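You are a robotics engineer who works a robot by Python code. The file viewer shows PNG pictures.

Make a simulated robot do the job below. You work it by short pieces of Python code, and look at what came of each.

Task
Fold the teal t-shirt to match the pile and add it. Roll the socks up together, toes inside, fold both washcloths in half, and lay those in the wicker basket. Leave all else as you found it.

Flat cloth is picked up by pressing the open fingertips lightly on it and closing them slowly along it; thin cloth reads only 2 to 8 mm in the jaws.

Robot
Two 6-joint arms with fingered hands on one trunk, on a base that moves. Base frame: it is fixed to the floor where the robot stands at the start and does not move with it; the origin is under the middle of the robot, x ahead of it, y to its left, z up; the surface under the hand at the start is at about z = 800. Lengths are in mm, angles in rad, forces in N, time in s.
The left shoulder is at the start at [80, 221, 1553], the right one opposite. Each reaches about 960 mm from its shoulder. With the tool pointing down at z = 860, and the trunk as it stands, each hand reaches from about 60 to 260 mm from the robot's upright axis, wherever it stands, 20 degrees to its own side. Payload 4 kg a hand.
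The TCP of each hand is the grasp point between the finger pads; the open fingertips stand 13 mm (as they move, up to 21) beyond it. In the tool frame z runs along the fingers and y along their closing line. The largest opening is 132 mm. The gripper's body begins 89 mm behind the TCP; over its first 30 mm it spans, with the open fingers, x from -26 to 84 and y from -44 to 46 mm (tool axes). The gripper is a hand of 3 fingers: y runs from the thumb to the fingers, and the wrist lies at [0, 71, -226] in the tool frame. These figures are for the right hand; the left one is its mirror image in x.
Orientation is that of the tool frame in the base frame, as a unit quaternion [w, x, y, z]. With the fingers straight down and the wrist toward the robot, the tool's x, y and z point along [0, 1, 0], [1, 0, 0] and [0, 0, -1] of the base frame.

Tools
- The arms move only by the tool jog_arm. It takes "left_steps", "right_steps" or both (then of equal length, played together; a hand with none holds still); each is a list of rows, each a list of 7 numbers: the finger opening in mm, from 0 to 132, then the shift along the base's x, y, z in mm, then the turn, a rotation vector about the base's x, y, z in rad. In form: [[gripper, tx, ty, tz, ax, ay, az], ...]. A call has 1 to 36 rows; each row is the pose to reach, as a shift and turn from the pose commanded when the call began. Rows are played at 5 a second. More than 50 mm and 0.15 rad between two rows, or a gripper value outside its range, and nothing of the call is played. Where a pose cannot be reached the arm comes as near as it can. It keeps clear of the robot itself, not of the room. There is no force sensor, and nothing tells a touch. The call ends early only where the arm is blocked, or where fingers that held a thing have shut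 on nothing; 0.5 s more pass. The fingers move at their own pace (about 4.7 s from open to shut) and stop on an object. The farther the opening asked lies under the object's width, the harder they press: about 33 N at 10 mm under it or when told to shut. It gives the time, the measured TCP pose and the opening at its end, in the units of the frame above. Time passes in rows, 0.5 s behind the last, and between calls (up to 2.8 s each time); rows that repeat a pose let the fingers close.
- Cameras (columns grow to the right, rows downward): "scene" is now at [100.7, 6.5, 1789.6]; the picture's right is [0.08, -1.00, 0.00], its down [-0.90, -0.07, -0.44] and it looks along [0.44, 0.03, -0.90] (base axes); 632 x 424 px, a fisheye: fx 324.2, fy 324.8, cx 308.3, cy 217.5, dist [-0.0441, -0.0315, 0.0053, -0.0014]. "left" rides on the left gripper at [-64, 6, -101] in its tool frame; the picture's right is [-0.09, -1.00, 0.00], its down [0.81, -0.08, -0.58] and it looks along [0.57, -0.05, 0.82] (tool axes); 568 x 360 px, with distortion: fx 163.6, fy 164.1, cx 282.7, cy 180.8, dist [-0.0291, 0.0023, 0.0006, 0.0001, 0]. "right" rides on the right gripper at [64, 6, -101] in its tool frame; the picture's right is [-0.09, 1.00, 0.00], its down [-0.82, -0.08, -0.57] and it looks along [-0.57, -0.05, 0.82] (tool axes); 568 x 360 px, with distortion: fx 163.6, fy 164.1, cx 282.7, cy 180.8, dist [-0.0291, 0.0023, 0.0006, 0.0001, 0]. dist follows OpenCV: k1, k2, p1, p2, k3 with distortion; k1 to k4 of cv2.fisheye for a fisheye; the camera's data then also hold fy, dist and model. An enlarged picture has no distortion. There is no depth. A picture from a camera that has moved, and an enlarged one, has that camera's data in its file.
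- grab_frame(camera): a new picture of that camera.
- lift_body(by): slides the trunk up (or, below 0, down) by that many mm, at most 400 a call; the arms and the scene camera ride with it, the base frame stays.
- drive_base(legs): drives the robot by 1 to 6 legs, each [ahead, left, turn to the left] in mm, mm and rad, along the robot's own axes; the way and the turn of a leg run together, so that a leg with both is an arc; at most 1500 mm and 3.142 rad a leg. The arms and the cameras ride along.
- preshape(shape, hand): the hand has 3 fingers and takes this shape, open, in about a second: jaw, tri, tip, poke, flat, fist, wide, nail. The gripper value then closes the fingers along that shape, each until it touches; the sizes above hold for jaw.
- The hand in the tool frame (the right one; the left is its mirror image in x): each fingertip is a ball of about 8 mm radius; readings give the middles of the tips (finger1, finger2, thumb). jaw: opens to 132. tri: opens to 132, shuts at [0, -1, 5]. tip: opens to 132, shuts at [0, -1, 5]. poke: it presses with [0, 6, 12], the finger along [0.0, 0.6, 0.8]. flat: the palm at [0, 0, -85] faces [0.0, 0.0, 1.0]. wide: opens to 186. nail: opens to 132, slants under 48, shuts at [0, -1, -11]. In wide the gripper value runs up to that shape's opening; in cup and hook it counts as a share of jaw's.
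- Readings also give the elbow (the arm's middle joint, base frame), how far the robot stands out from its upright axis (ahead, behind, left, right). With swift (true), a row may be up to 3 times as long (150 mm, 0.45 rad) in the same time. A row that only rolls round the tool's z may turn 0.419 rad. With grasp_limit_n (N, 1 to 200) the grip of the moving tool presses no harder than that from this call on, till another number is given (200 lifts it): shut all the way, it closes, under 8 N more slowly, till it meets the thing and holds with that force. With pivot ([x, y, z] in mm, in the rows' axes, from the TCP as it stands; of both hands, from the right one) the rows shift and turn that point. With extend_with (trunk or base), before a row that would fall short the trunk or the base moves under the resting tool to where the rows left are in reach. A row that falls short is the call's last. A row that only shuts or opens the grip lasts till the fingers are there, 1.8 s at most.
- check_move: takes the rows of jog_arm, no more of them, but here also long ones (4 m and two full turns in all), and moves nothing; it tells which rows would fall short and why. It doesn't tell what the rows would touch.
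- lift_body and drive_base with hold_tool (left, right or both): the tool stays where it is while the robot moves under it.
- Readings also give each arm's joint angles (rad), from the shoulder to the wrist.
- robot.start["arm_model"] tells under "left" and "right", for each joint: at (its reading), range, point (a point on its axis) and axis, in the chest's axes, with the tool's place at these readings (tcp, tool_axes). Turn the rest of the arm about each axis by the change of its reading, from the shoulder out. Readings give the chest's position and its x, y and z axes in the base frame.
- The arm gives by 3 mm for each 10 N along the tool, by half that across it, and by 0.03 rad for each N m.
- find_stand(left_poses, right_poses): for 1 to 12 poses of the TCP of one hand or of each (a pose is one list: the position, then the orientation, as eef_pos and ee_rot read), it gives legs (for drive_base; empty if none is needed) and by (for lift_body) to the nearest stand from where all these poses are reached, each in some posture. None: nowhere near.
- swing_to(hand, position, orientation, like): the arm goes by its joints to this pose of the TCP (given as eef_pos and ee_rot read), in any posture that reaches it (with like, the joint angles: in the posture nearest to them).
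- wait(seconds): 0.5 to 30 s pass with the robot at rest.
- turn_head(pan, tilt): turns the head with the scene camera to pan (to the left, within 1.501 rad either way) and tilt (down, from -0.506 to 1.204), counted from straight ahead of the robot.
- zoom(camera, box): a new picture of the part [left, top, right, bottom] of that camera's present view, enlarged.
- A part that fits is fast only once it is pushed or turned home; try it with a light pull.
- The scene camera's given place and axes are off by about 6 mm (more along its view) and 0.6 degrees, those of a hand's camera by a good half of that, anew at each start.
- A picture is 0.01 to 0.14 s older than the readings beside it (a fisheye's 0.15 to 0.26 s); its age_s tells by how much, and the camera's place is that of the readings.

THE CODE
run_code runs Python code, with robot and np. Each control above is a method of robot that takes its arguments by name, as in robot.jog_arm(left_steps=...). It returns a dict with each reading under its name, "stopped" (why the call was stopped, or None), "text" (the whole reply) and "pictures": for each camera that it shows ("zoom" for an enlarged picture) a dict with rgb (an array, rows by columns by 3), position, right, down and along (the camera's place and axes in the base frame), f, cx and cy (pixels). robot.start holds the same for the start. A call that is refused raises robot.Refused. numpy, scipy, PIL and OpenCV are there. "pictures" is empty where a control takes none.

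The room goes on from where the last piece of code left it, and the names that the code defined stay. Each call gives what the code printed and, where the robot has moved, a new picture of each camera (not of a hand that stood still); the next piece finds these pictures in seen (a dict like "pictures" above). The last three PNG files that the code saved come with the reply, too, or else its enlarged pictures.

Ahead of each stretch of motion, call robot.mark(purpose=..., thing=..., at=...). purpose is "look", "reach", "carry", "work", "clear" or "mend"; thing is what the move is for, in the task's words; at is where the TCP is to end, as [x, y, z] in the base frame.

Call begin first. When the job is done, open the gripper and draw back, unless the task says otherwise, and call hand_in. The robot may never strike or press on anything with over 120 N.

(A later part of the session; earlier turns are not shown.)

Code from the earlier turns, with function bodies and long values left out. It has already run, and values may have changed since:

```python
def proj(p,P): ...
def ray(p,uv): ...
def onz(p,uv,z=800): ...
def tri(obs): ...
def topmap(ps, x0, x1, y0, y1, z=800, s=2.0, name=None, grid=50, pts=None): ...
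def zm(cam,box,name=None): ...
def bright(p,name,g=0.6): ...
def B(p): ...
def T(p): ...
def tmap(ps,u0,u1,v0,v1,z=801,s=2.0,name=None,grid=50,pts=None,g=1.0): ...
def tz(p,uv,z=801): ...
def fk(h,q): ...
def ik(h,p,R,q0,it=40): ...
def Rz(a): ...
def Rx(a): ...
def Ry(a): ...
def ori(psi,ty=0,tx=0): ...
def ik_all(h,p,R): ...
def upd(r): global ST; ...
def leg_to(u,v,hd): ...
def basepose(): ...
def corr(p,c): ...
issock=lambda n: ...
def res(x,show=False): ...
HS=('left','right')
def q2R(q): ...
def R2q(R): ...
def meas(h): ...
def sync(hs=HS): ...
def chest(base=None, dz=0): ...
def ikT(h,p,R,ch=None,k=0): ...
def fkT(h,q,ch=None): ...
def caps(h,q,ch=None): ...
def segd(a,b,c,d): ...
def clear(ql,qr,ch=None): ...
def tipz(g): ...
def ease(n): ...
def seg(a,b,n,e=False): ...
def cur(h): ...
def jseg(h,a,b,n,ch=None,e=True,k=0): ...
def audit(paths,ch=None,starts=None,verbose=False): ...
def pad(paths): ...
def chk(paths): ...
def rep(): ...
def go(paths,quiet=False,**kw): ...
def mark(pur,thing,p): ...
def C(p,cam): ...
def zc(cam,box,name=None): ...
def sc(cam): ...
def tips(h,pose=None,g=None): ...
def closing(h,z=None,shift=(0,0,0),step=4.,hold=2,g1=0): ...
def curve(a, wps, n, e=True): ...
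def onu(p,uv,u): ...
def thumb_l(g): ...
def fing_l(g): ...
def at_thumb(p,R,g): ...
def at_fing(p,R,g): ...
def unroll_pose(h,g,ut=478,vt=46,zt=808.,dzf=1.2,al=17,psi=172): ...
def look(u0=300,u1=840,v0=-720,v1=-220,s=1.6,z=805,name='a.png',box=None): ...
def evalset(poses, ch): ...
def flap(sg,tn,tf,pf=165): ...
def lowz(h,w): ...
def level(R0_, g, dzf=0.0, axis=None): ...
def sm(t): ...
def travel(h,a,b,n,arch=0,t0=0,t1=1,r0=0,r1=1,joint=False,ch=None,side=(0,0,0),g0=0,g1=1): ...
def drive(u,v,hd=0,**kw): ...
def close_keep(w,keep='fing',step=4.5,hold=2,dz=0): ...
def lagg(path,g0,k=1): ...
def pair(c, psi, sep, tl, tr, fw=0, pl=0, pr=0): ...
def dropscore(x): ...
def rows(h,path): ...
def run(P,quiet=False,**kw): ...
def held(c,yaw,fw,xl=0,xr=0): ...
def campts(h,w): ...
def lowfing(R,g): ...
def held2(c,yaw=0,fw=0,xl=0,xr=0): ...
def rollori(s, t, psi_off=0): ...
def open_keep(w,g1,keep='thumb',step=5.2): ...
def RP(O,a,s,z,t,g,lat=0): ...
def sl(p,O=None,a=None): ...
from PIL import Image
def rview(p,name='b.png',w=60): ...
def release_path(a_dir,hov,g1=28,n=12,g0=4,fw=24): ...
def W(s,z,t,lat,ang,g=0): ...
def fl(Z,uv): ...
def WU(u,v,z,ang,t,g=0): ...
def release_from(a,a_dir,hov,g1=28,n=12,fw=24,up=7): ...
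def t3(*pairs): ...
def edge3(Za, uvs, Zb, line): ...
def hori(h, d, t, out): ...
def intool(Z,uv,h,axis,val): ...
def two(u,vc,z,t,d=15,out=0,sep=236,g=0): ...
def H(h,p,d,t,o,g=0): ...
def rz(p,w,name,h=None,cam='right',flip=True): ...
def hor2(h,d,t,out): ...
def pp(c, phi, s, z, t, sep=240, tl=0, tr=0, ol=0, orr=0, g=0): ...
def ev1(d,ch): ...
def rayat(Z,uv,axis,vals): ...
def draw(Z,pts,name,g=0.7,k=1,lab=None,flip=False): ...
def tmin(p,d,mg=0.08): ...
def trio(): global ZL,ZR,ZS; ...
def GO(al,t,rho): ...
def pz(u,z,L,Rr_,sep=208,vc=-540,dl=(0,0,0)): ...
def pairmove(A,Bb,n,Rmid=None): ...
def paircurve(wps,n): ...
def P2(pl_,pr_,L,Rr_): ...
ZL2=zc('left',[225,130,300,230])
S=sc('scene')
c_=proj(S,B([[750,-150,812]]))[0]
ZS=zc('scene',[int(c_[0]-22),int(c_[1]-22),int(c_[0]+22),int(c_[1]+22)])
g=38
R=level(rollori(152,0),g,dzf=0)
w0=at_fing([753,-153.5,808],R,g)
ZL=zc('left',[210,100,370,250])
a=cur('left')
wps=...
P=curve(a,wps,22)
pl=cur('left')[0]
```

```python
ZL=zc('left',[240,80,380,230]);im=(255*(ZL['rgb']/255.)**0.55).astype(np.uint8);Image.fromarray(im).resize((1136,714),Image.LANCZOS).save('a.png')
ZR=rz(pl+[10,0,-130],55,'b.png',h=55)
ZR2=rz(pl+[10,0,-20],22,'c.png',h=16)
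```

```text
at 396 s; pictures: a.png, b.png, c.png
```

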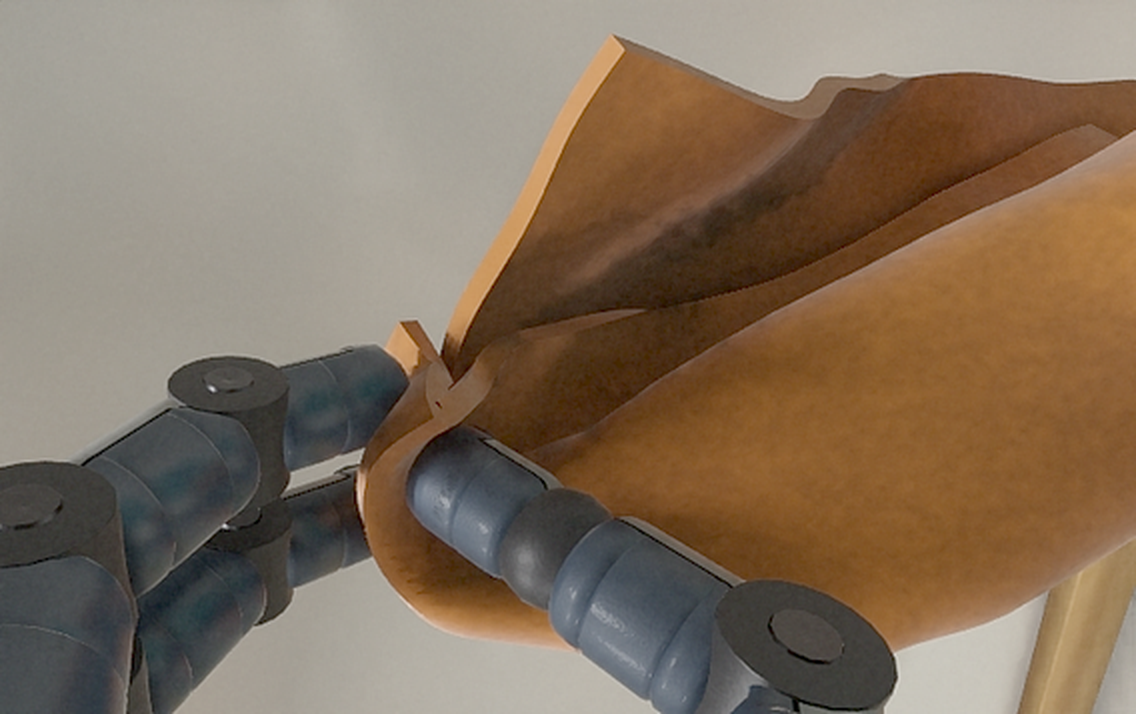

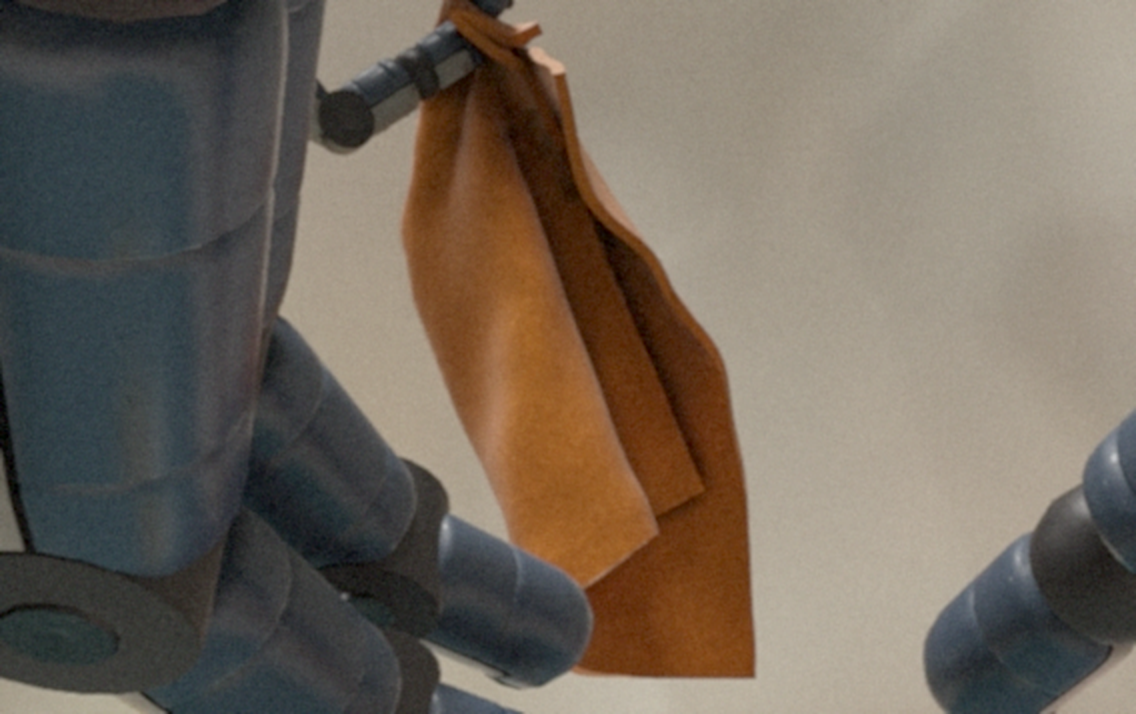

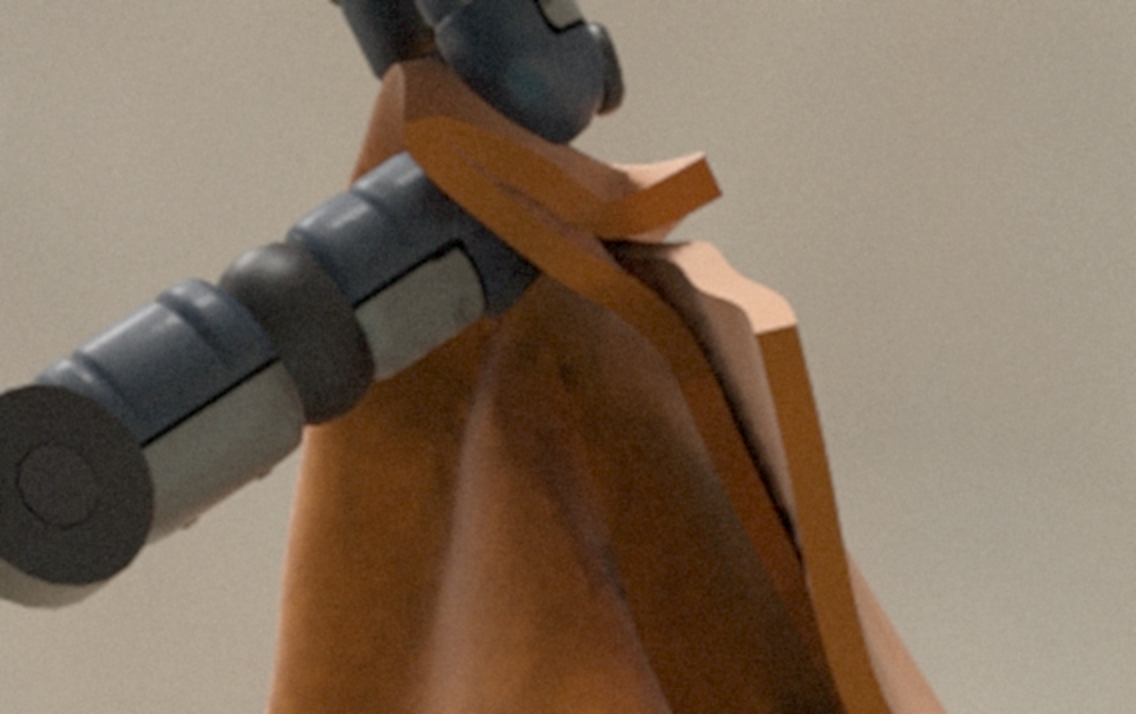

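```python
mark('carry','orange washcloth',cur('left')[0]+[-83,-130,0])
r=drive(40,-525,0);pl=cur('left')[0];print(pl)
```

```text
None base [ 4.0021e+01 -5.2454e+02 -6.0000e-03]
[ 675.78748554 -422.19948411 1223.        ]
at 398 s; pictures: scene, right, left
```

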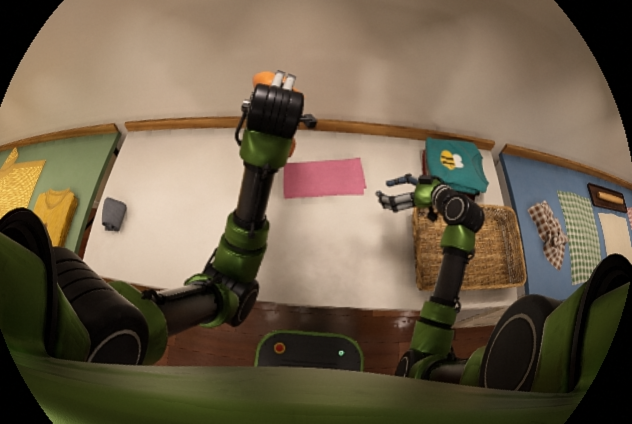

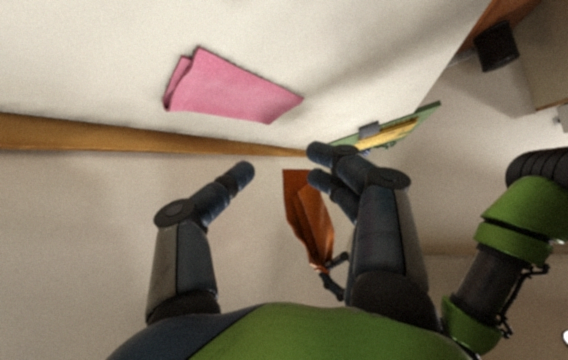

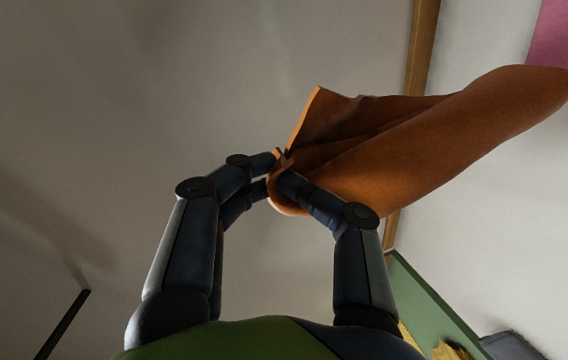

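```python
ZL=zc('left',[240,60,400,220]);bright(ZL,'a.png',0.55)
ZR=rz(pl+[20,-30,-45],32,'b.png',h=26)
S=sc('scene');c=proj(S,B([pl+[20,-30,-30]]))[0];ZS=zc('scene',[int(c[0]-30),int(c[1]-30),int(c[0]+30),int(c[1]+30)]);bright(ZS,'c.png',0.8)
```

```text
at 400 s; pictures: a.png, b.png, c.png
```

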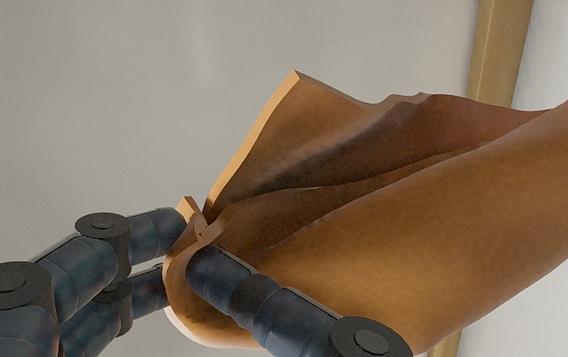

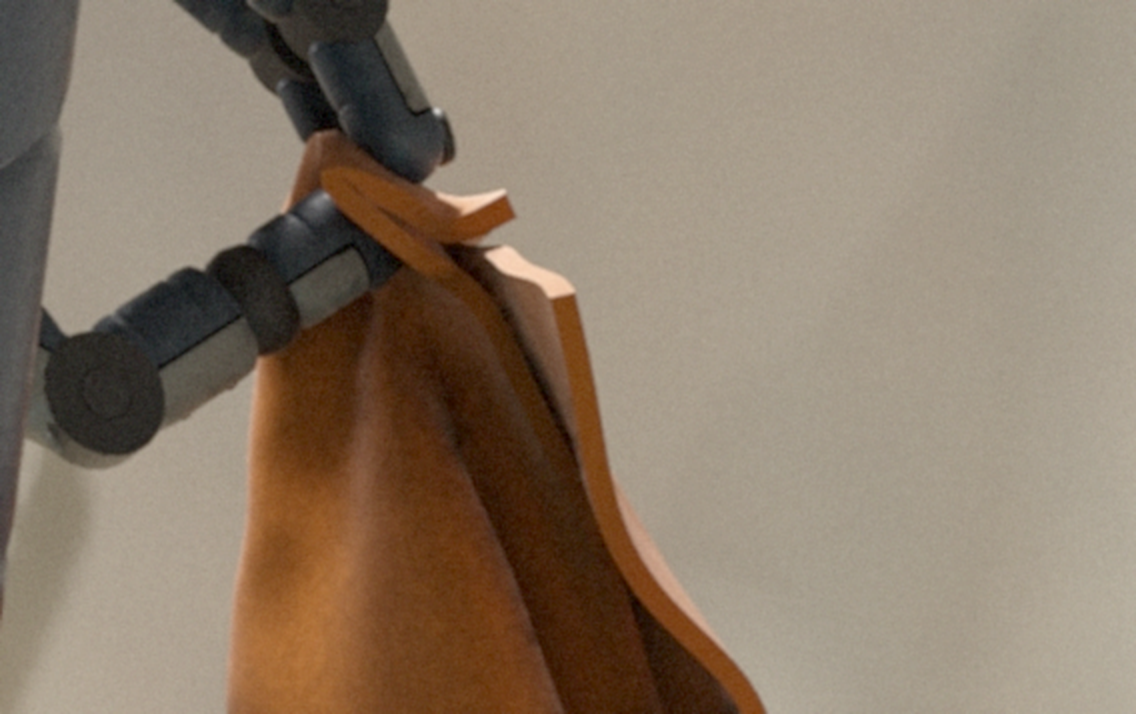

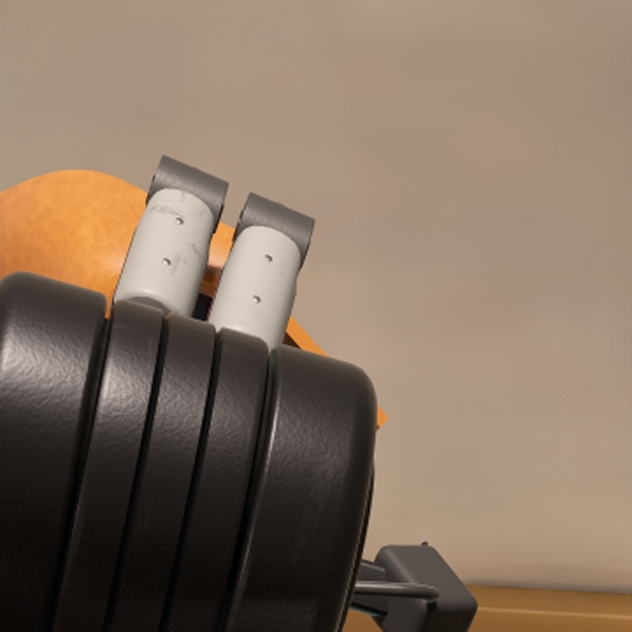

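```python
c4=t3(fl(ZR,(282,148)),(ZL,(297,73)),(ZS,(384,420)))
t3(fl(ZR,(282,148)),(ZL,(297,73)))
print('top edge');E=edge3(ZL,[(275,98),(245,150),(215,197),(205,215)],ZR,[fl(ZR,q)[1] for q in [(282,148),(270,140),(255,130),(243,124),(225,122)]])
print('side edge');E2=edge3(ZR,[fl(ZR,q)[1] for q in [(289,185),(297,230),(312,280),(350,325)]],ZL,[(297,73),(335,90),(375,103),(395,97),(425,94),(480,105),(540,110)])
print(tips('left').round(),campts('left',cur('left')).mean(0).round())
```

```text
[ 686.  -470.3 1175.6] [2.7 2.3 3.4]
[ 688.5 -469.  1177.1] [1.3 1.3]
top edge
(275, 98) [ 679.  -465.3 1188.1] 0.0
(245, 150) [ 691.6 -449.8 1195.6] 0.1
(215, 197) [ 701.4 -432.4 1206.9] 1.1
(205, 215) [ 705.7 -424.5 1211.7] 1.3
side edge
(278, 171) [ 691.5 -463.7 1168.7] 0.0
(270, 126) [ 694.3 -456.3 1156.7] 0.1
(255, 76) [ 699.3 -448.6 1142.3] 0.0
(217, 31) [ 712.9 -443.4 1127.5] 0.0
[[ 681. -438. 1228.]
 [ 682. -414. 1235.]
 [ 673. -420. 1218.]] [ 569. -491. 1232.]
at 400 s; pictures: none, as the robot has not moved
```

```python
E3=edge3(ZL,[(222,218),(250,200),(290,189),(330,185),(380,170)],ZR,[fl(ZR,q)[1] for q in [(205,125),(228,145),(245,170),(265,215),(295,260),(320,320)]])
g=30
for d,o,ro in [(-22,80,10),(-22,72,10),(-26,75,10),(-18,80,15)]:
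    Rg=hori('right',d,0,o)@Rz(ro)
    tgt=np.array([687.5,-469.5,1177])+20*np.array([.37,.92,-.05])
    pg=tgt-Rg@[0,0,4.5];pre=(pg-Rg[:,2]*42,Rg,g)
    PR=curve(cur('right'),[(pre[0]-Rg[:,2]*50+[0,0,-25],hori('right',d,0,o-6)@Rz(ro),g),pre],12)
    print(d,o,ro,ikT('right',pg,Rg)[0].round(2),tips('right',(pg,Rg),g).round().tolist());audit({'right':PR+seg(pre,(pg,Rg,g),4)})
```

```text
(222, 218) [ 683.5 -431.2 1209.2] 1.9
(250, 200) [ 688.3 -433.3 1198.3] 0.0
(290, 189) [ 698.2 -427.2 1178.6] 0.0
(330, 185) [ 715.9 -413.5 1151.2] 0.0
(380, 170) [ 709.3 -420.  1135.5] 4.9
-22 80 10 [-0.27  0.24  0.    1.85  0.28 -0.78 -1.8 ] [[672.0, -443.0, 1168.0], [678.0, -440.0, 1191.0], [716.0, -461.0, 1172.0]]
right n 16 step 32 mm 0.044 rad, dq 0.07, margin 0.49, |j6|min 0.78 bad []
arm clearance 15 at 15
-22 72 10 [-0.29  0.29  0.    1.88  0.18 -0.95 -1.81] [[672.0, -444.0, 1168.0], [678.0, -438.0, 1191.0], [716.0, -461.0, 1172.0]]
right n 16 step 34 mm 0.045 rad, dq 0.07, margin 0.44, |j6|min 0.95 bad []
arm clearance 13 at 15
-26 75 10 [-0.31  0.25  0.    1.9   0.09 -0.88 -1.7 ] [[673.0, -442.0, 1168.0], [679.0, -438.0, 1191.0], [715.0, -463.0, 1172.0]]
right n 16 step 33 mm 0.043 rad, dq 0.09, margin 0.42, |j6|min 0.88 bad []
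arm clearance 13 at 15
-18 80 15 [-0.25  0.27  0.    1.82  0.38 -0.87 -1.83] [[671.0, -444.0, 1170.0], [678.0, -442.0, 1193.0], [716.0, -460.0, 1170.0]]
right n 16 step 32 mm 0.044 rad, dq 0.07, margin 0.51, |j6|min 0.87 bad []
arm clearance 16 at 15
at 400 s; pictures: none, as the robot has not moved
```

```python
Rg=hori('right',-20,0,84)@Rz(5)
pg=tgt-Rg@[0,0,4.5];pre=(pg-Rg[:,2]*40,Rg,g)
PR=curve(cur('right'),[(pre[0]-Rg[:,2]*55+[0,0,-30],hori('right',-21,0,76)@Rz(8),g),pre],12)
audit({'right':PR+seg(pre,(pg,Rg,g),4)})
print(robot.check_move(right_steps=rows('right',PR+seg(pre,(pg,Rg,g),4)))['text'][:200])
mark('mend','orange washcloth',pg)
r=run({'right':PR})
ZR=zc('right',[200,80,380,240]);Image.fromarray((255*(ZR['rgb']/255.)**0.7).astype(np.uint8)[::-1,::-1]).save('a.png')
ZL=zc('left',[240,40,420,220]);bright(ZL,'b.png',0.55)
p,R=meas('right');print('model',((np.array([687.5,-469.5,1177])-p)@R).round(1), np.array([567,356])-proj(ZR,B([[687.5,-469.5,1177]])))
```

```text
right n 16 step 32 mm 0.062 rad, dq 0.07, margin 0.50, |j6|min 0.64 bad []
arm clearance 16 at 15
every row is in reach
right fingertips at the last pose, as now bent (base frame): [[765.0, -238.0, 1167.0], [766.0, -236.0, 1191.0], [821.0, -242.0, 1174.0]]
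["right joints allow a turn about the tool's z of: [5.585, -0.349]"]
left pos [ 675.1 -422.4 1223.3] err [-0.7 -0.2  0.3] rot err [0. 0. 0.] gap 13.0 [[-12.2, 11.2, 4.1], [12.2, 9.2, 3.4], [0.1, -6.3, -0.9]]
right pos [ 679.5 -492.8 1181.1] err [-0.2 -0.1  0.4] rot err [-0.001 -0.002 -0.001] gap 29.5 [[11.8, 23.3, 4.8], [-11.3, 23.0, 5.0], [0.3, -24.0, 4.6]]
t 405.2 chest z 1447.4 base [ 4.0021e+01 -5.2454e+02 -6.0000e-03]
model [ 1.5  0.4 24.9] [[299.67984283 179.16824292]]
at 405 s; pictures: scene, right, a.png, b.png
```

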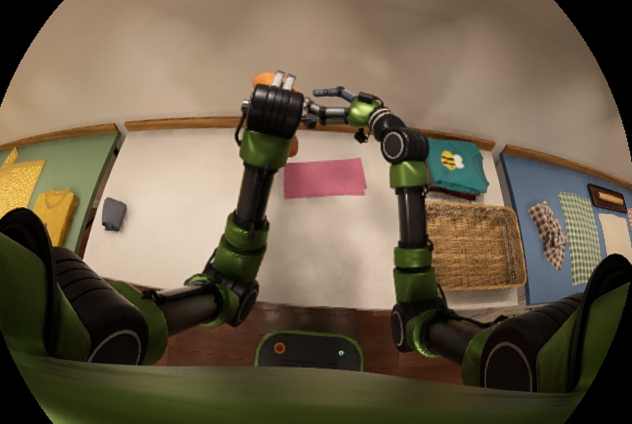

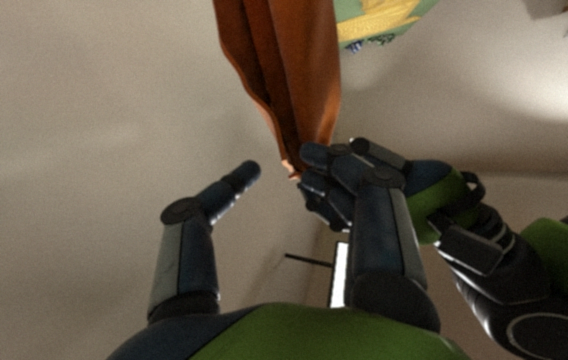

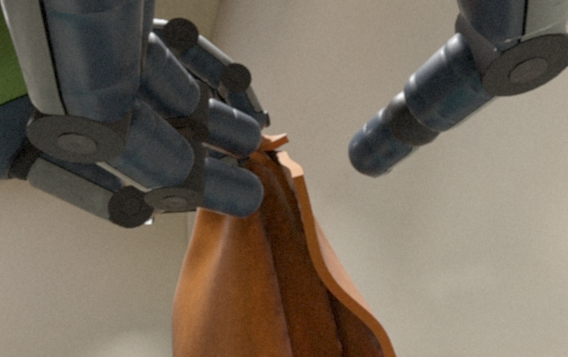

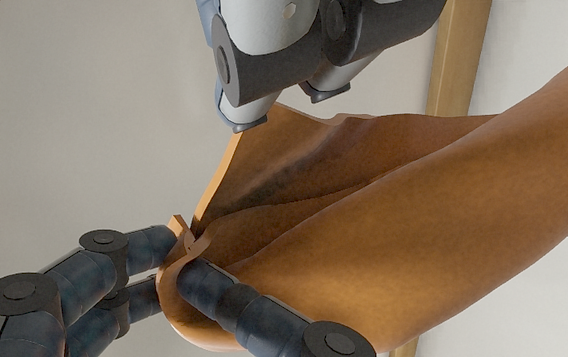

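```python
p,R,g=cur('right')
w=(p+R@[1,0,43],R,g)
PR=seg(cur('right'),w,5,True)+close_keep(w,'mid',hold=2,step=5)
r=run({'right':PR})
ZR=zc('right',[200,80,380,240]);Image.fromarray((255*(ZR['rgb']/255.)**0.7).astype(np.uint8)[::-1,::-1]).save('a.png')
ZL=zc('left',[240,40,420,220]);bright(ZL,'b.png',0.55)
```

```text
["right joints allow a turn about the tool's z of: [5.411, -0.349]"]
left pos [ 675.1 -422.5 1223.3] err [-0.7 -0.3  0.3] rot err [0. 0. 0.] gap 13.0 [[-12.2, 11.2, 4.1], [12.2, 9.2, 3.4], [0.1, -6.3, -0.9]]
right pos [ 693.8 -452.9 1175.3] err [-0.4 -0.3  0.1] rot err [-0.003 -0.002 -0.003] gap 11.5 [[11.8, 9.1, 3.0], [-11.6, 9.9, 2.7], [0.5, -5.2, 0.0]]
t 409.4 chest z 1447.4 base [ 4.0021e+01 -5.2454e+02 -6.0000e-03]
at 410 s; pictures: scene, right, a.png, b.png
```

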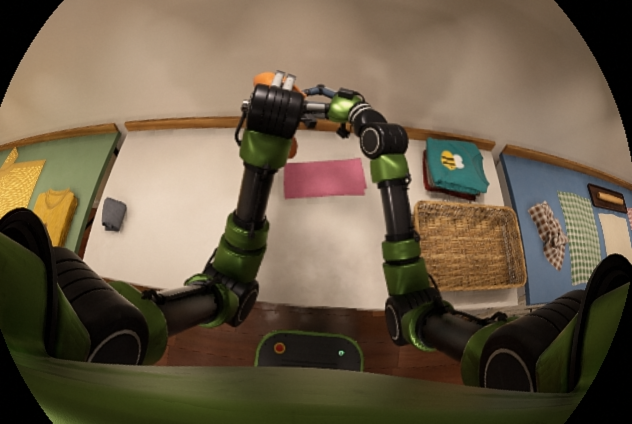

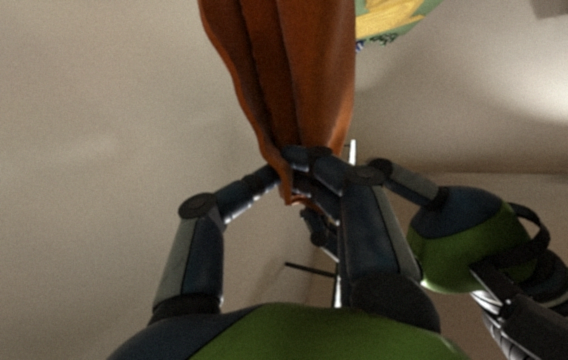

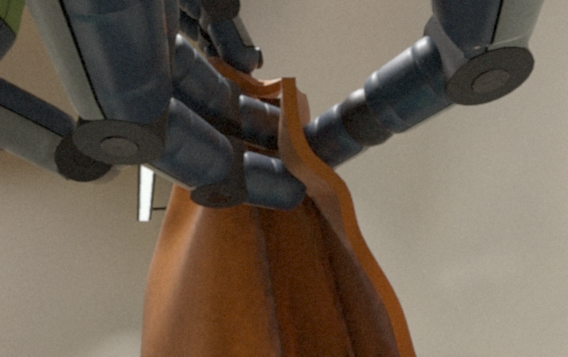

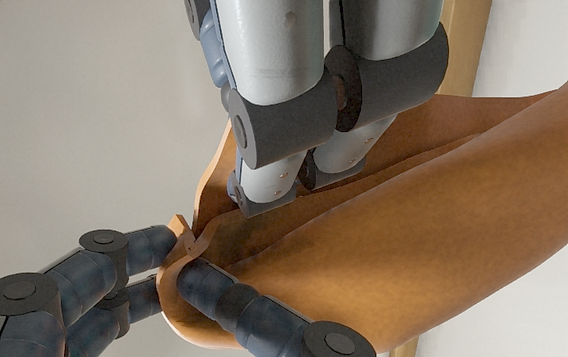

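```python
a=cur('left')
r=go({'left':[a]},grasp_limit_n=4)
print(r['text'][:1500])
```

```text
["left joints allow a turn about the tool's z of: [2.793, -2.967]"]
left pos [ 675.1 -422.4 1223.4] err [-0.7 -0.2  0.4] rot err [-0.002 -0.003  0.001] gap 10.8 [[-12.2, 11.2, 4.1], [11.8, 11.0, 3.8], [0.1, -7.7, 0.2]]
right pos [ 693.8 -452.9 1175.2] err [-0.4 -0.3  0. ] rot err [-0.003 -0.002 -0.003] gap 11.5 [[11.8, 9.1, 3.0], [-11.6, 9.9, 2.7], [0.5, -5.2, 0.0]]
t 410.3 chest z 1447.4 base [ 4.0021e+01 -5.2454e+02 -6.0000e-03]
time: 410.3
left_eef_pos: [766.2, -217.1, 1223.4]
left_ee_rot: [0.276, 0.579, 0.541, 0.544]
left_finger_gap: 10.8
left_shape: jaw
left_fingertips: [[-12.2, 11.2, 4.1], [11.8, 11.0, 3.8], [0.1, -7.7, 0.2]]
left_joint angles: [-0.375, 0.272, 0.0, 2.224, -0.466, -1.92, -0.112]
left_elbow: [342.0, -275.0, 1097.0]
right_eef_pos: [792.7, -241.1, 1175.2]
right_ee_rot: [0.469, -0.484, 0.565, 0.476]
right_finger_gap: 11.5
right_shape: jaw
right_fingertips: [[11.8, 9.1, 3.0], [-11.6, 9.9, 2.7], [0.5, -5.2, 0.0]]
right_joint angles: [-0.26, 0.215, 0.0, 1.815, 0.438, -0.644, -1.972]
right_elbow: [426.0, -626.0, 1089.0]
left joints allow a turn about the tool's z of: [2.793, -2.967]
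trunk travel left (down, up): [-700.0, 140.0]
robot x, y, heading: [184.9, -492.5, 0.277]
stands out: [690.0, 290.0, 310.0, 310.0]
chest position: [192.0, -494.8, 1447.4]
chest axes: [[0.9615, 0.2749, -0.0024], [-0.2749, 0.9615, 0.0], [0.0024, 0.0007, 1.0]]
head pan, tilt: [0.079, 1.112]
at 410 s; pictures: scene
```

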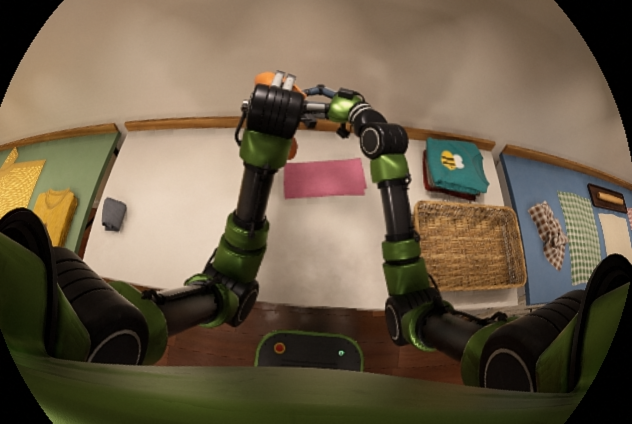

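```python
p,R,g=cur('right')
w=(p+[26,-44,-18],R,0)
PR=seg(cur('right'),w,8,True)
audit({'right':PR})
mark('mend','orange washcloth',w[0])
r=run({'right':PR})
ZR=rz(pl+[10,-20,-120],110,'a.png',h=100)
L=sc('left');ZL=zc('left',[220,40,440,240]);bright(ZL,'b.png',0.55)
```

```text
right n 8 step 9 mm 0.000 rad, dq 0.03, margin 0.78, |j6|min 0.63 bad []
arm clearance 20 at 0
["right joints allow a turn about the tool's z of: [5.585, -0.349]"]
left pos [ 675.  -422.6 1223.4] err [-0.7 -0.4  0.4] rot err [-0.    -0.002  0.002] gap 6.5 [[-11.8, 8.6, 6.2], [11.9, 9.9, 5.8], [0.5, -10.3, 2.3]]
right pos [ 720.2 -496.9 1157.4] err [-0.1 -0.3  0.2] rot err [-0.001 -0.002 -0.001] gap 11.5 [[11.8, 9.1, 3.0], [-11.6, 9.9, 2.7], [0.5, -5.2, 0.0]]
t 412.3 chest z 1447.4 base [ 4.0021e+01 -5.2454e+02 -6.0000e-03]
at 413 s; pictures: scene, right, left, a.png, b.png
```

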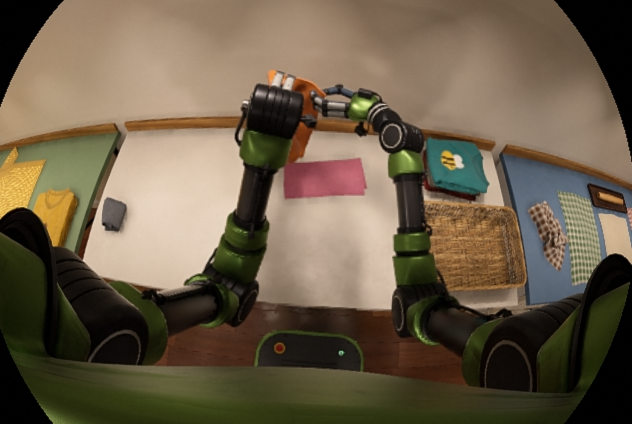

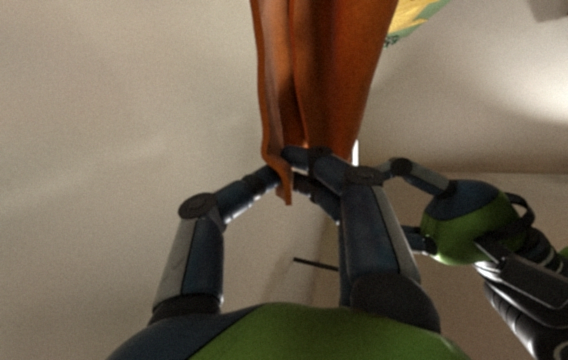

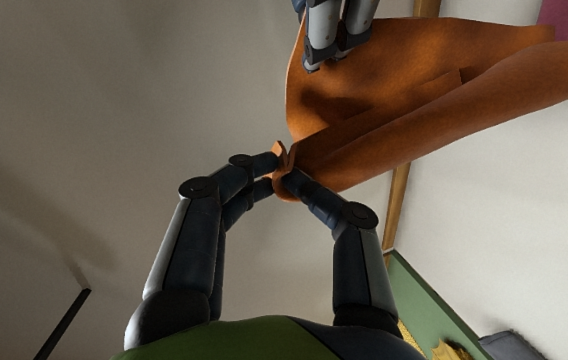

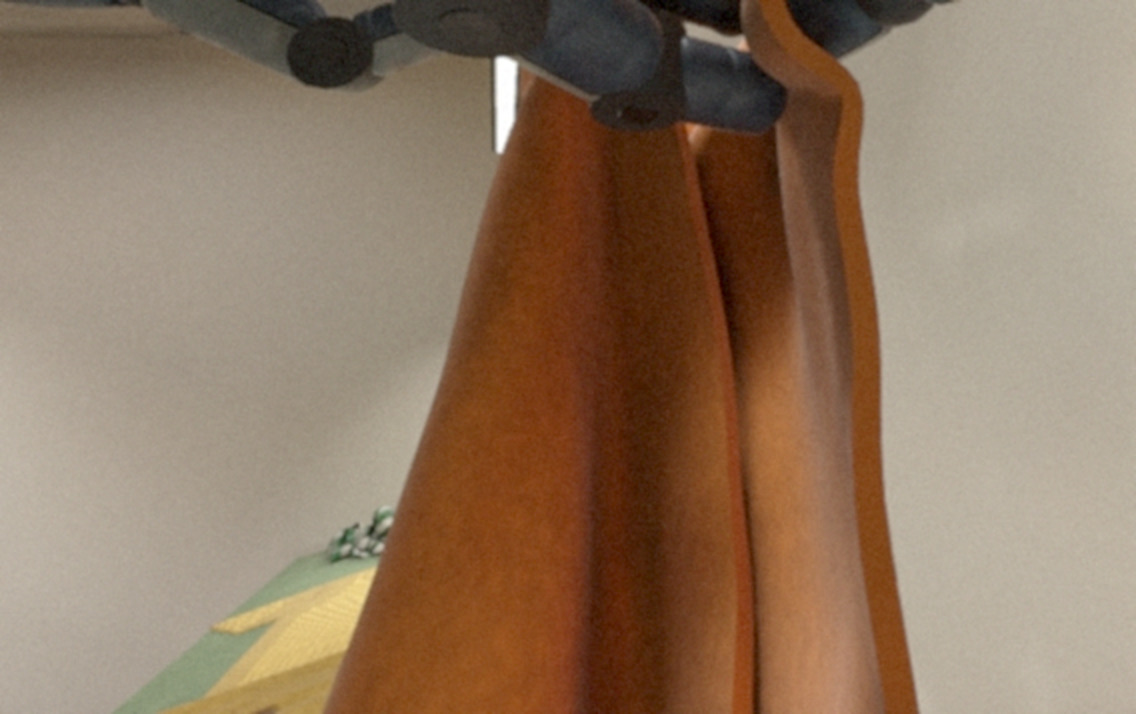

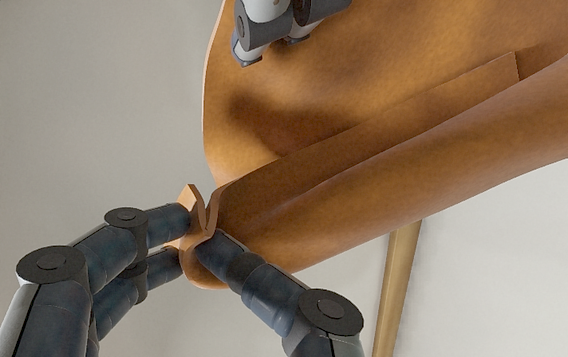

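```python
ch=chest()
def P3(u,z,RL,RR,sep=215,vc=-525,du=0): return {'left':(np.array([u+du,vc+sep/2,z],float),RL,0),'right':(np.array([u,vc-sep/2,z],float),RR,0)}
for nm,u,z,opts in [('hang',590,1090,[((18,-15,0),(-15,-5,40)),((15,-10,8),(-10,0,40)),((20,-10,0),(-20,-10,35))]),
   ('touch',560,1030,[((18,-12,0),(-15,-5,40)),((15,-10,8),(-10,0,40))]),
   ('lay',395,895,[((15,0,0),(-15,5,40)),((15,10,5),(-15,10,40)),((15,-10,5),(-15,0,35))]),
   ('top',470,885,[((15,25,0),(-15,25,35)),((15,30,5),(-20,30,35))])]:
    print(nm,[ev1(P3(u,z,hor2('left',*l),hor2('right',*r_)),ch) for l,r_ in opts])
for ur in (510,535):
  for al,ar,t in [(10,-40,50),(15,-45,52),(20,-45,52),(5,-35,55),(15,-30,50)]:
    print('rel',ur,al,ar,t,ev1(P3(ur,830,GO(al,t,180),GO(ar,t,180)),ch))
```

```text
hang [[(0.39, 2), (0.44, 5), 165], [(0.33, 5), (0.39, 5), 167], [(0.38, 5), (0.41, 2), 164]]
touch [[(0.42, 2), (0.37, 5), 165], [(0.39, 2), (0.32, 5), 167]]
lay [[(0.41, 2), (0.24, 5), 165], [(0.44, 2), (0.29, 5), 166], [(0.37, 2), (0.26, 5), 166]]
top [[(0.37, 5), (0.43, 5), 164], [(0.34, 4), (0.44, 4), 165]]
rel 510 10 -40 50 [(0.2, 5), (0.42, 4), 165]
rel 510 15 -45 52 [(0.25, 5), (0.42, 4), 167]
rel 510 20 -45 52 [(0.32, 5), (0.42, 4), 168]
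rel 510 5 -35 55 [(0.12, 5), (0.42, 4), 164]
rel 510 15 -30 50 [(0.26, 5), (0.43, 4), 164]
rel 535 10 -40 50 [(0.18, 5), (0.46, 4), 165]
rel 535 15 -45 52 [(0.24, 5), (0.46, 4), 167]
rel 535 20 -45 52 [(0.31, 5), (0.46, 4), 168]
rel 535 5 -35 55 [(0.1, 5), (0.48, 4), 163]
rel 535 15 -30 50 [(0.25, 5), (0.48, 5), 164]
at 413 s; pictures: none, as the robot has not moved
```

```python
E_=P3(590,1092,hor2('left',18,-15,0),hor2('right',-15,-5,40))
wl=[(np.array([676,-412,1195.]),hor2('left',120,-66,0),0),(np.array([665,-410,1160.]),hor2('left',85,-46,0),0),(np.array([630,-414,1120.]),hor2('left',50,-27,0),0),E_['left']]
PL=curve(cur('left'),wl,24)
PR=curve(cur('right'),[(np.array([700,-570,1150.]),hori('right',-18,0,66),0),(np.array([655,-615,1125.]),hor2('right',-16,-3,50),0),E_['right']],24)
print([int(np.linalg.norm(a[0]-b[0])) for a,b in zip(PL,PR)])
audit({'left':PL,'right':PR})
mark('work','orange washcloth',E_['right'][0])
r=run({'left':PL,'right':PR},grasp_limit_n=200)
S=sc('scene');c=proj(S,B([[590,-525,960]]))[0];ZS=zc('scene',[int(c[0]-85),int(c[1]-85),int(c[0]+85),int(c[1]+85)]);bright(ZS,'a.png',0.8)
```

```text
[112, 117, 122, 129, 136, 144, 151, 159, 166, 173, 179, 186, 192, 196, 200, 203, 206, 208, 210, 211, 213, 214, 214, 215]
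left n 24 step 11 mm 0.144 rad, dq 0.14, margin 0.09, |j6|min 1.49 bad []
right n 24 step 10 mm 0.053 rad, dq 0.07, margin 0.44, |j6|min 0.66 bad []
arm clearance 68 at 0
["left joints allow a turn about the tool's z of: [0.349, -0.873]", "right joints allow a turn about the tool's z of: [0.873, -0.349]"]
left pos [ 589.1 -418.1 1093. ] err [-0.9 -0.6  1. ] rot err [-0.002  0.001  0.002] gap 6.8 [[-11.7, 7.9, 2.7], [11.6, 7.8, 4.8], [0.4, -6.9, 1.1]]
right pos [ 589.7 -632.9 1092.2] err [-0.3 -0.4  0.2] rot err [ 0.001 -0.002 -0.004] gap 11.5 [[11.8, 9.1, 3.0], [-11.6, 9.9, 2.7], [0.5, -5.2, 0.0]]
t 418.2 chest z 1447.4 base [ 4.0021e+01 -5.2454e+02 -6.0000e-03]
at 418 s; pictures: scene, right, left, a.png
```

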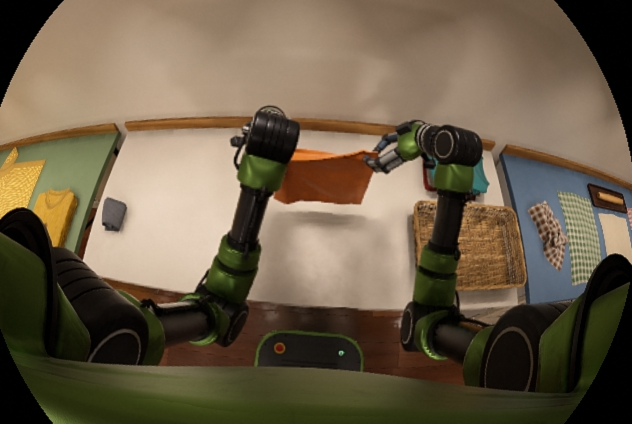

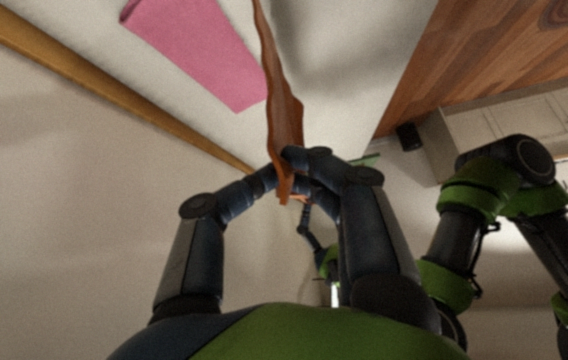

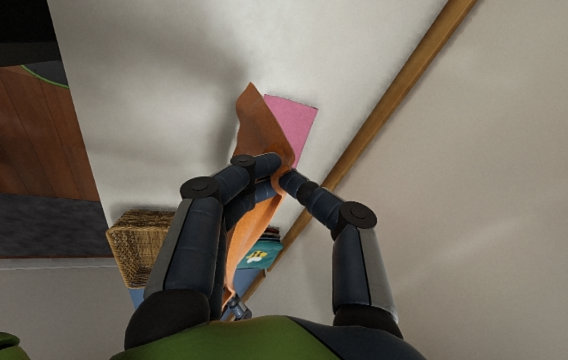

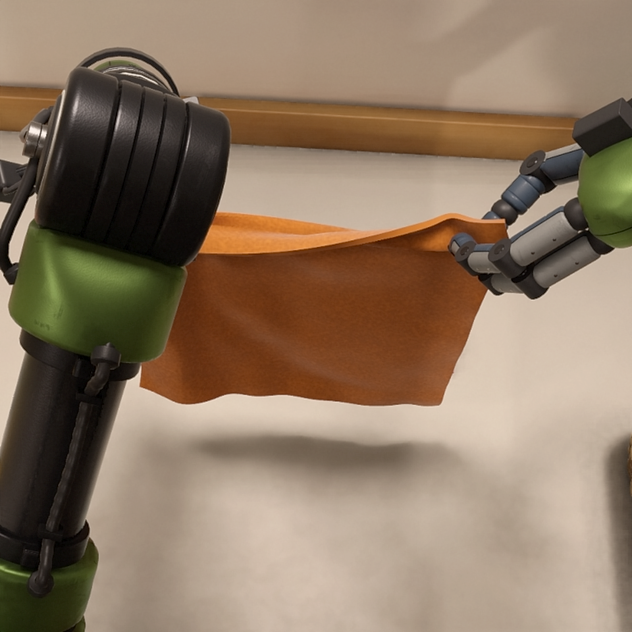

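```python
def P4(u,z,l,r_,dzl=-10): 
    d=P3(u,z,hor2('left',*l),hor2('right',*r_),sep=217);d['left']=(d['left'][0]+[0,0,dzl],d['left'][1],0);return d
wps=[P4(582,1066,(18,-13,0),(-15,-5,40),-5),P4(553,1030,(18,-12,0),(-15,-5,40)),P4(498,976,(16,-6,0),(-15,0,40)),P4(412,897,(15,5,0),(-15,8,40))]
P=paircurve(wps,14)
audit(P)
mark('work','orange washcloth',wps[-1]['right'][0])
r=run(P)
z=look(330,700,-720,-330,s=2.3,z=803)
```

```text
left n 14 step 25 mm 0.040 rad, dq 0.05, margin 0.40, |j6|min 1.35 bad []
right n 14 step 24 mm 0.028 rad, dq 0.05, margin 0.28, |j6|min 1.16 bad []
arm clearance 167 at 0
["left joints allow a turn about the tool's z of: [0.349, -1.047]", "right joints allow a turn about the tool's z of: [1.396, -0.175]"]
left pos [ 410.8 -416.9  888.2] err [-1.2 -0.4  1.2] rot err [-0.005 -0.002  0.003] gap 6.8 [[-11.4, 8.0, 3.7], [11.6, 7.8, 4.8], [0.4, -6.9, 1.1]]
right pos [ 411.1 -633.6  897.6] err [-0.9 -0.1  0.6] rot err [-0.004 -0.007 -0.004] gap 11.5 [[11.8, 9.1, 3.0], [-11.6, 9.9, 2.7], [0.5, -5.2, 0.0]]
t 421.5 chest z 1447.4 base [ 4.0021e+01 -5.2454e+02 -6.0000e-03]
at 421 s; pictures: scene, right, left, a.png
```

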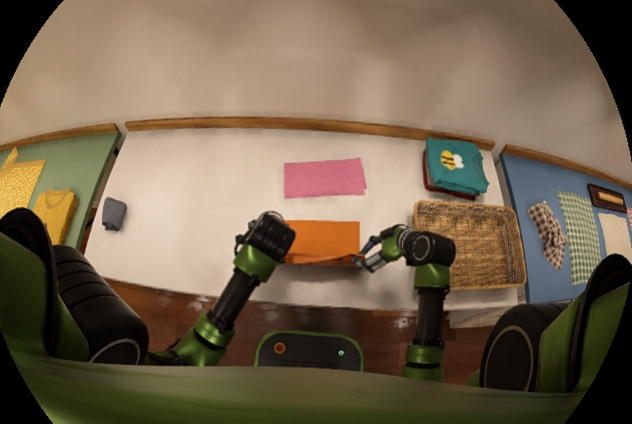

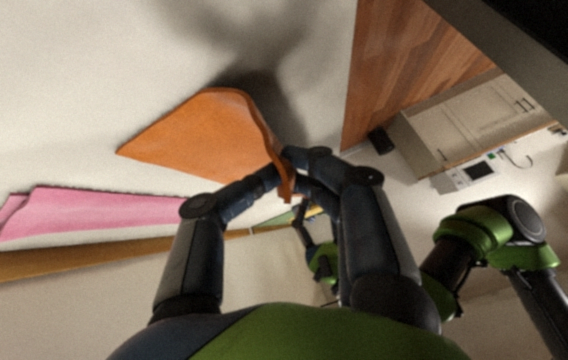

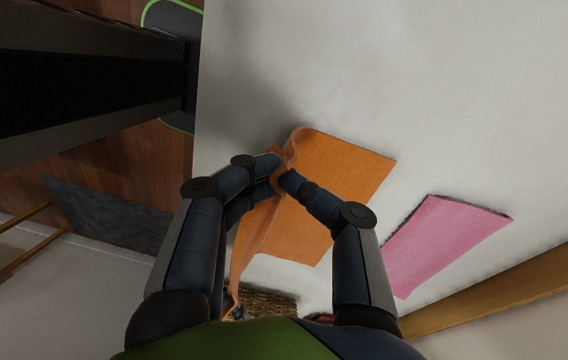

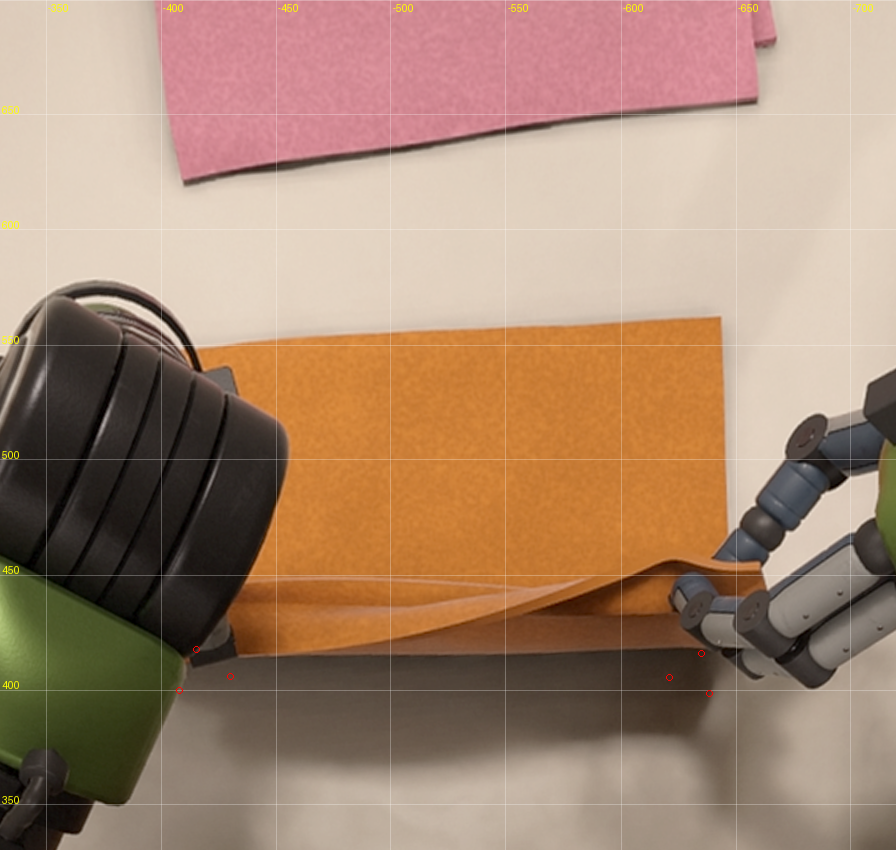

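```python
L=sc('left');print(tz(L,(397,161),805))
def P5(pl_,pr_,RL,RR): return {'left':(np.array(pl_,float),RL,0),'right':(np.array(pr_,float),RR,0)}
wps=[P5((432,-413,885),(440,-631,893),hor2('left',15,20,0),hor2('right',-18,18,36)),
     P5((470,-410,862),(495,-628,866),GO(14,40,180),GO(-42,46,186)),
     P5((495,-408,834),(531,-626,834),GO(13,55,180),GO(-38,55,180))]
P=paircurve(wps,11)
print([(round(lowz(h,(w[0],w[1],4)),1)) for h in HS for w in P[h][-2:]],campts('left',P['left'][-1])[:,2].min(),campts('right',P['right'][-1]).round().tolist())
audit(P)
mark('work','orange washcloth',wps[-1]['right'][0])
r=run(P)
z=look(360,660,-700,-340,s=2.6,z=806)
ZL=zc('left',[200,60,440,260]);bright(ZL,'b.png',0.7);ZR=zc('right',[150,60,390,260]);bright(ZR,'c.png',0.7)
```

```text
[[ 540.33146165 -390.35535463  805.        ]]
[np.float64(815.8), np.float64(807.8), np.float64(818.8), np.float64(807.8)] 875.2184783037752 [[560.0, -718.0, 875.0], [581.0, -735.0, 894.0], [544.0, -706.0, 905.0], [565.0, -722.0, 924.0], [540.0, -744.0, 875.0], [561.0, -761.0, 894.0], [523.0, -732.0, 905.0], [545.0, -748.0, 924.0]]
left n 11 step 14 mm 0.104 rad, dq 0.16, margin 0.21, |j6|min 1.39 bad []
right n 11 step 17 mm 0.101 rad, dq 0.18, margin 0.33, |j6|min 1.21 bad []
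arm clearance 168 at 2
["left joints allow a turn about the tool's z of: [0.175, -1.047]", "right joints allow a turn about the tool's z of: [0.698, -0.524]"]
left pos [ 494.8 -408.9  835.1] err [-0.2 -0.9  1.1] rot err [ 0.     0.003 -0.002] gap 7.2 [[-11.4, 8.0, 3.7], [11.6, 7.8, 4.8], [0.4, -6.3, 1.2]]
right pos [ 530.7 -625.5  834.4] err [-0.3  0.5  0.4] rot err [-0.     0.     0.004] gap 11.5 [[11.8, 9.1, 3.0], [-11.6, 9.9, 2.7], [0.1, -4.4, -1.6]]
t 424.2 chest z 1447.4 base [ 4.0021e+01 -5.2454e+02 -6.0000e-03]
at 424 s; pictures: scene, right, left, a.png, b.png, c.png
```

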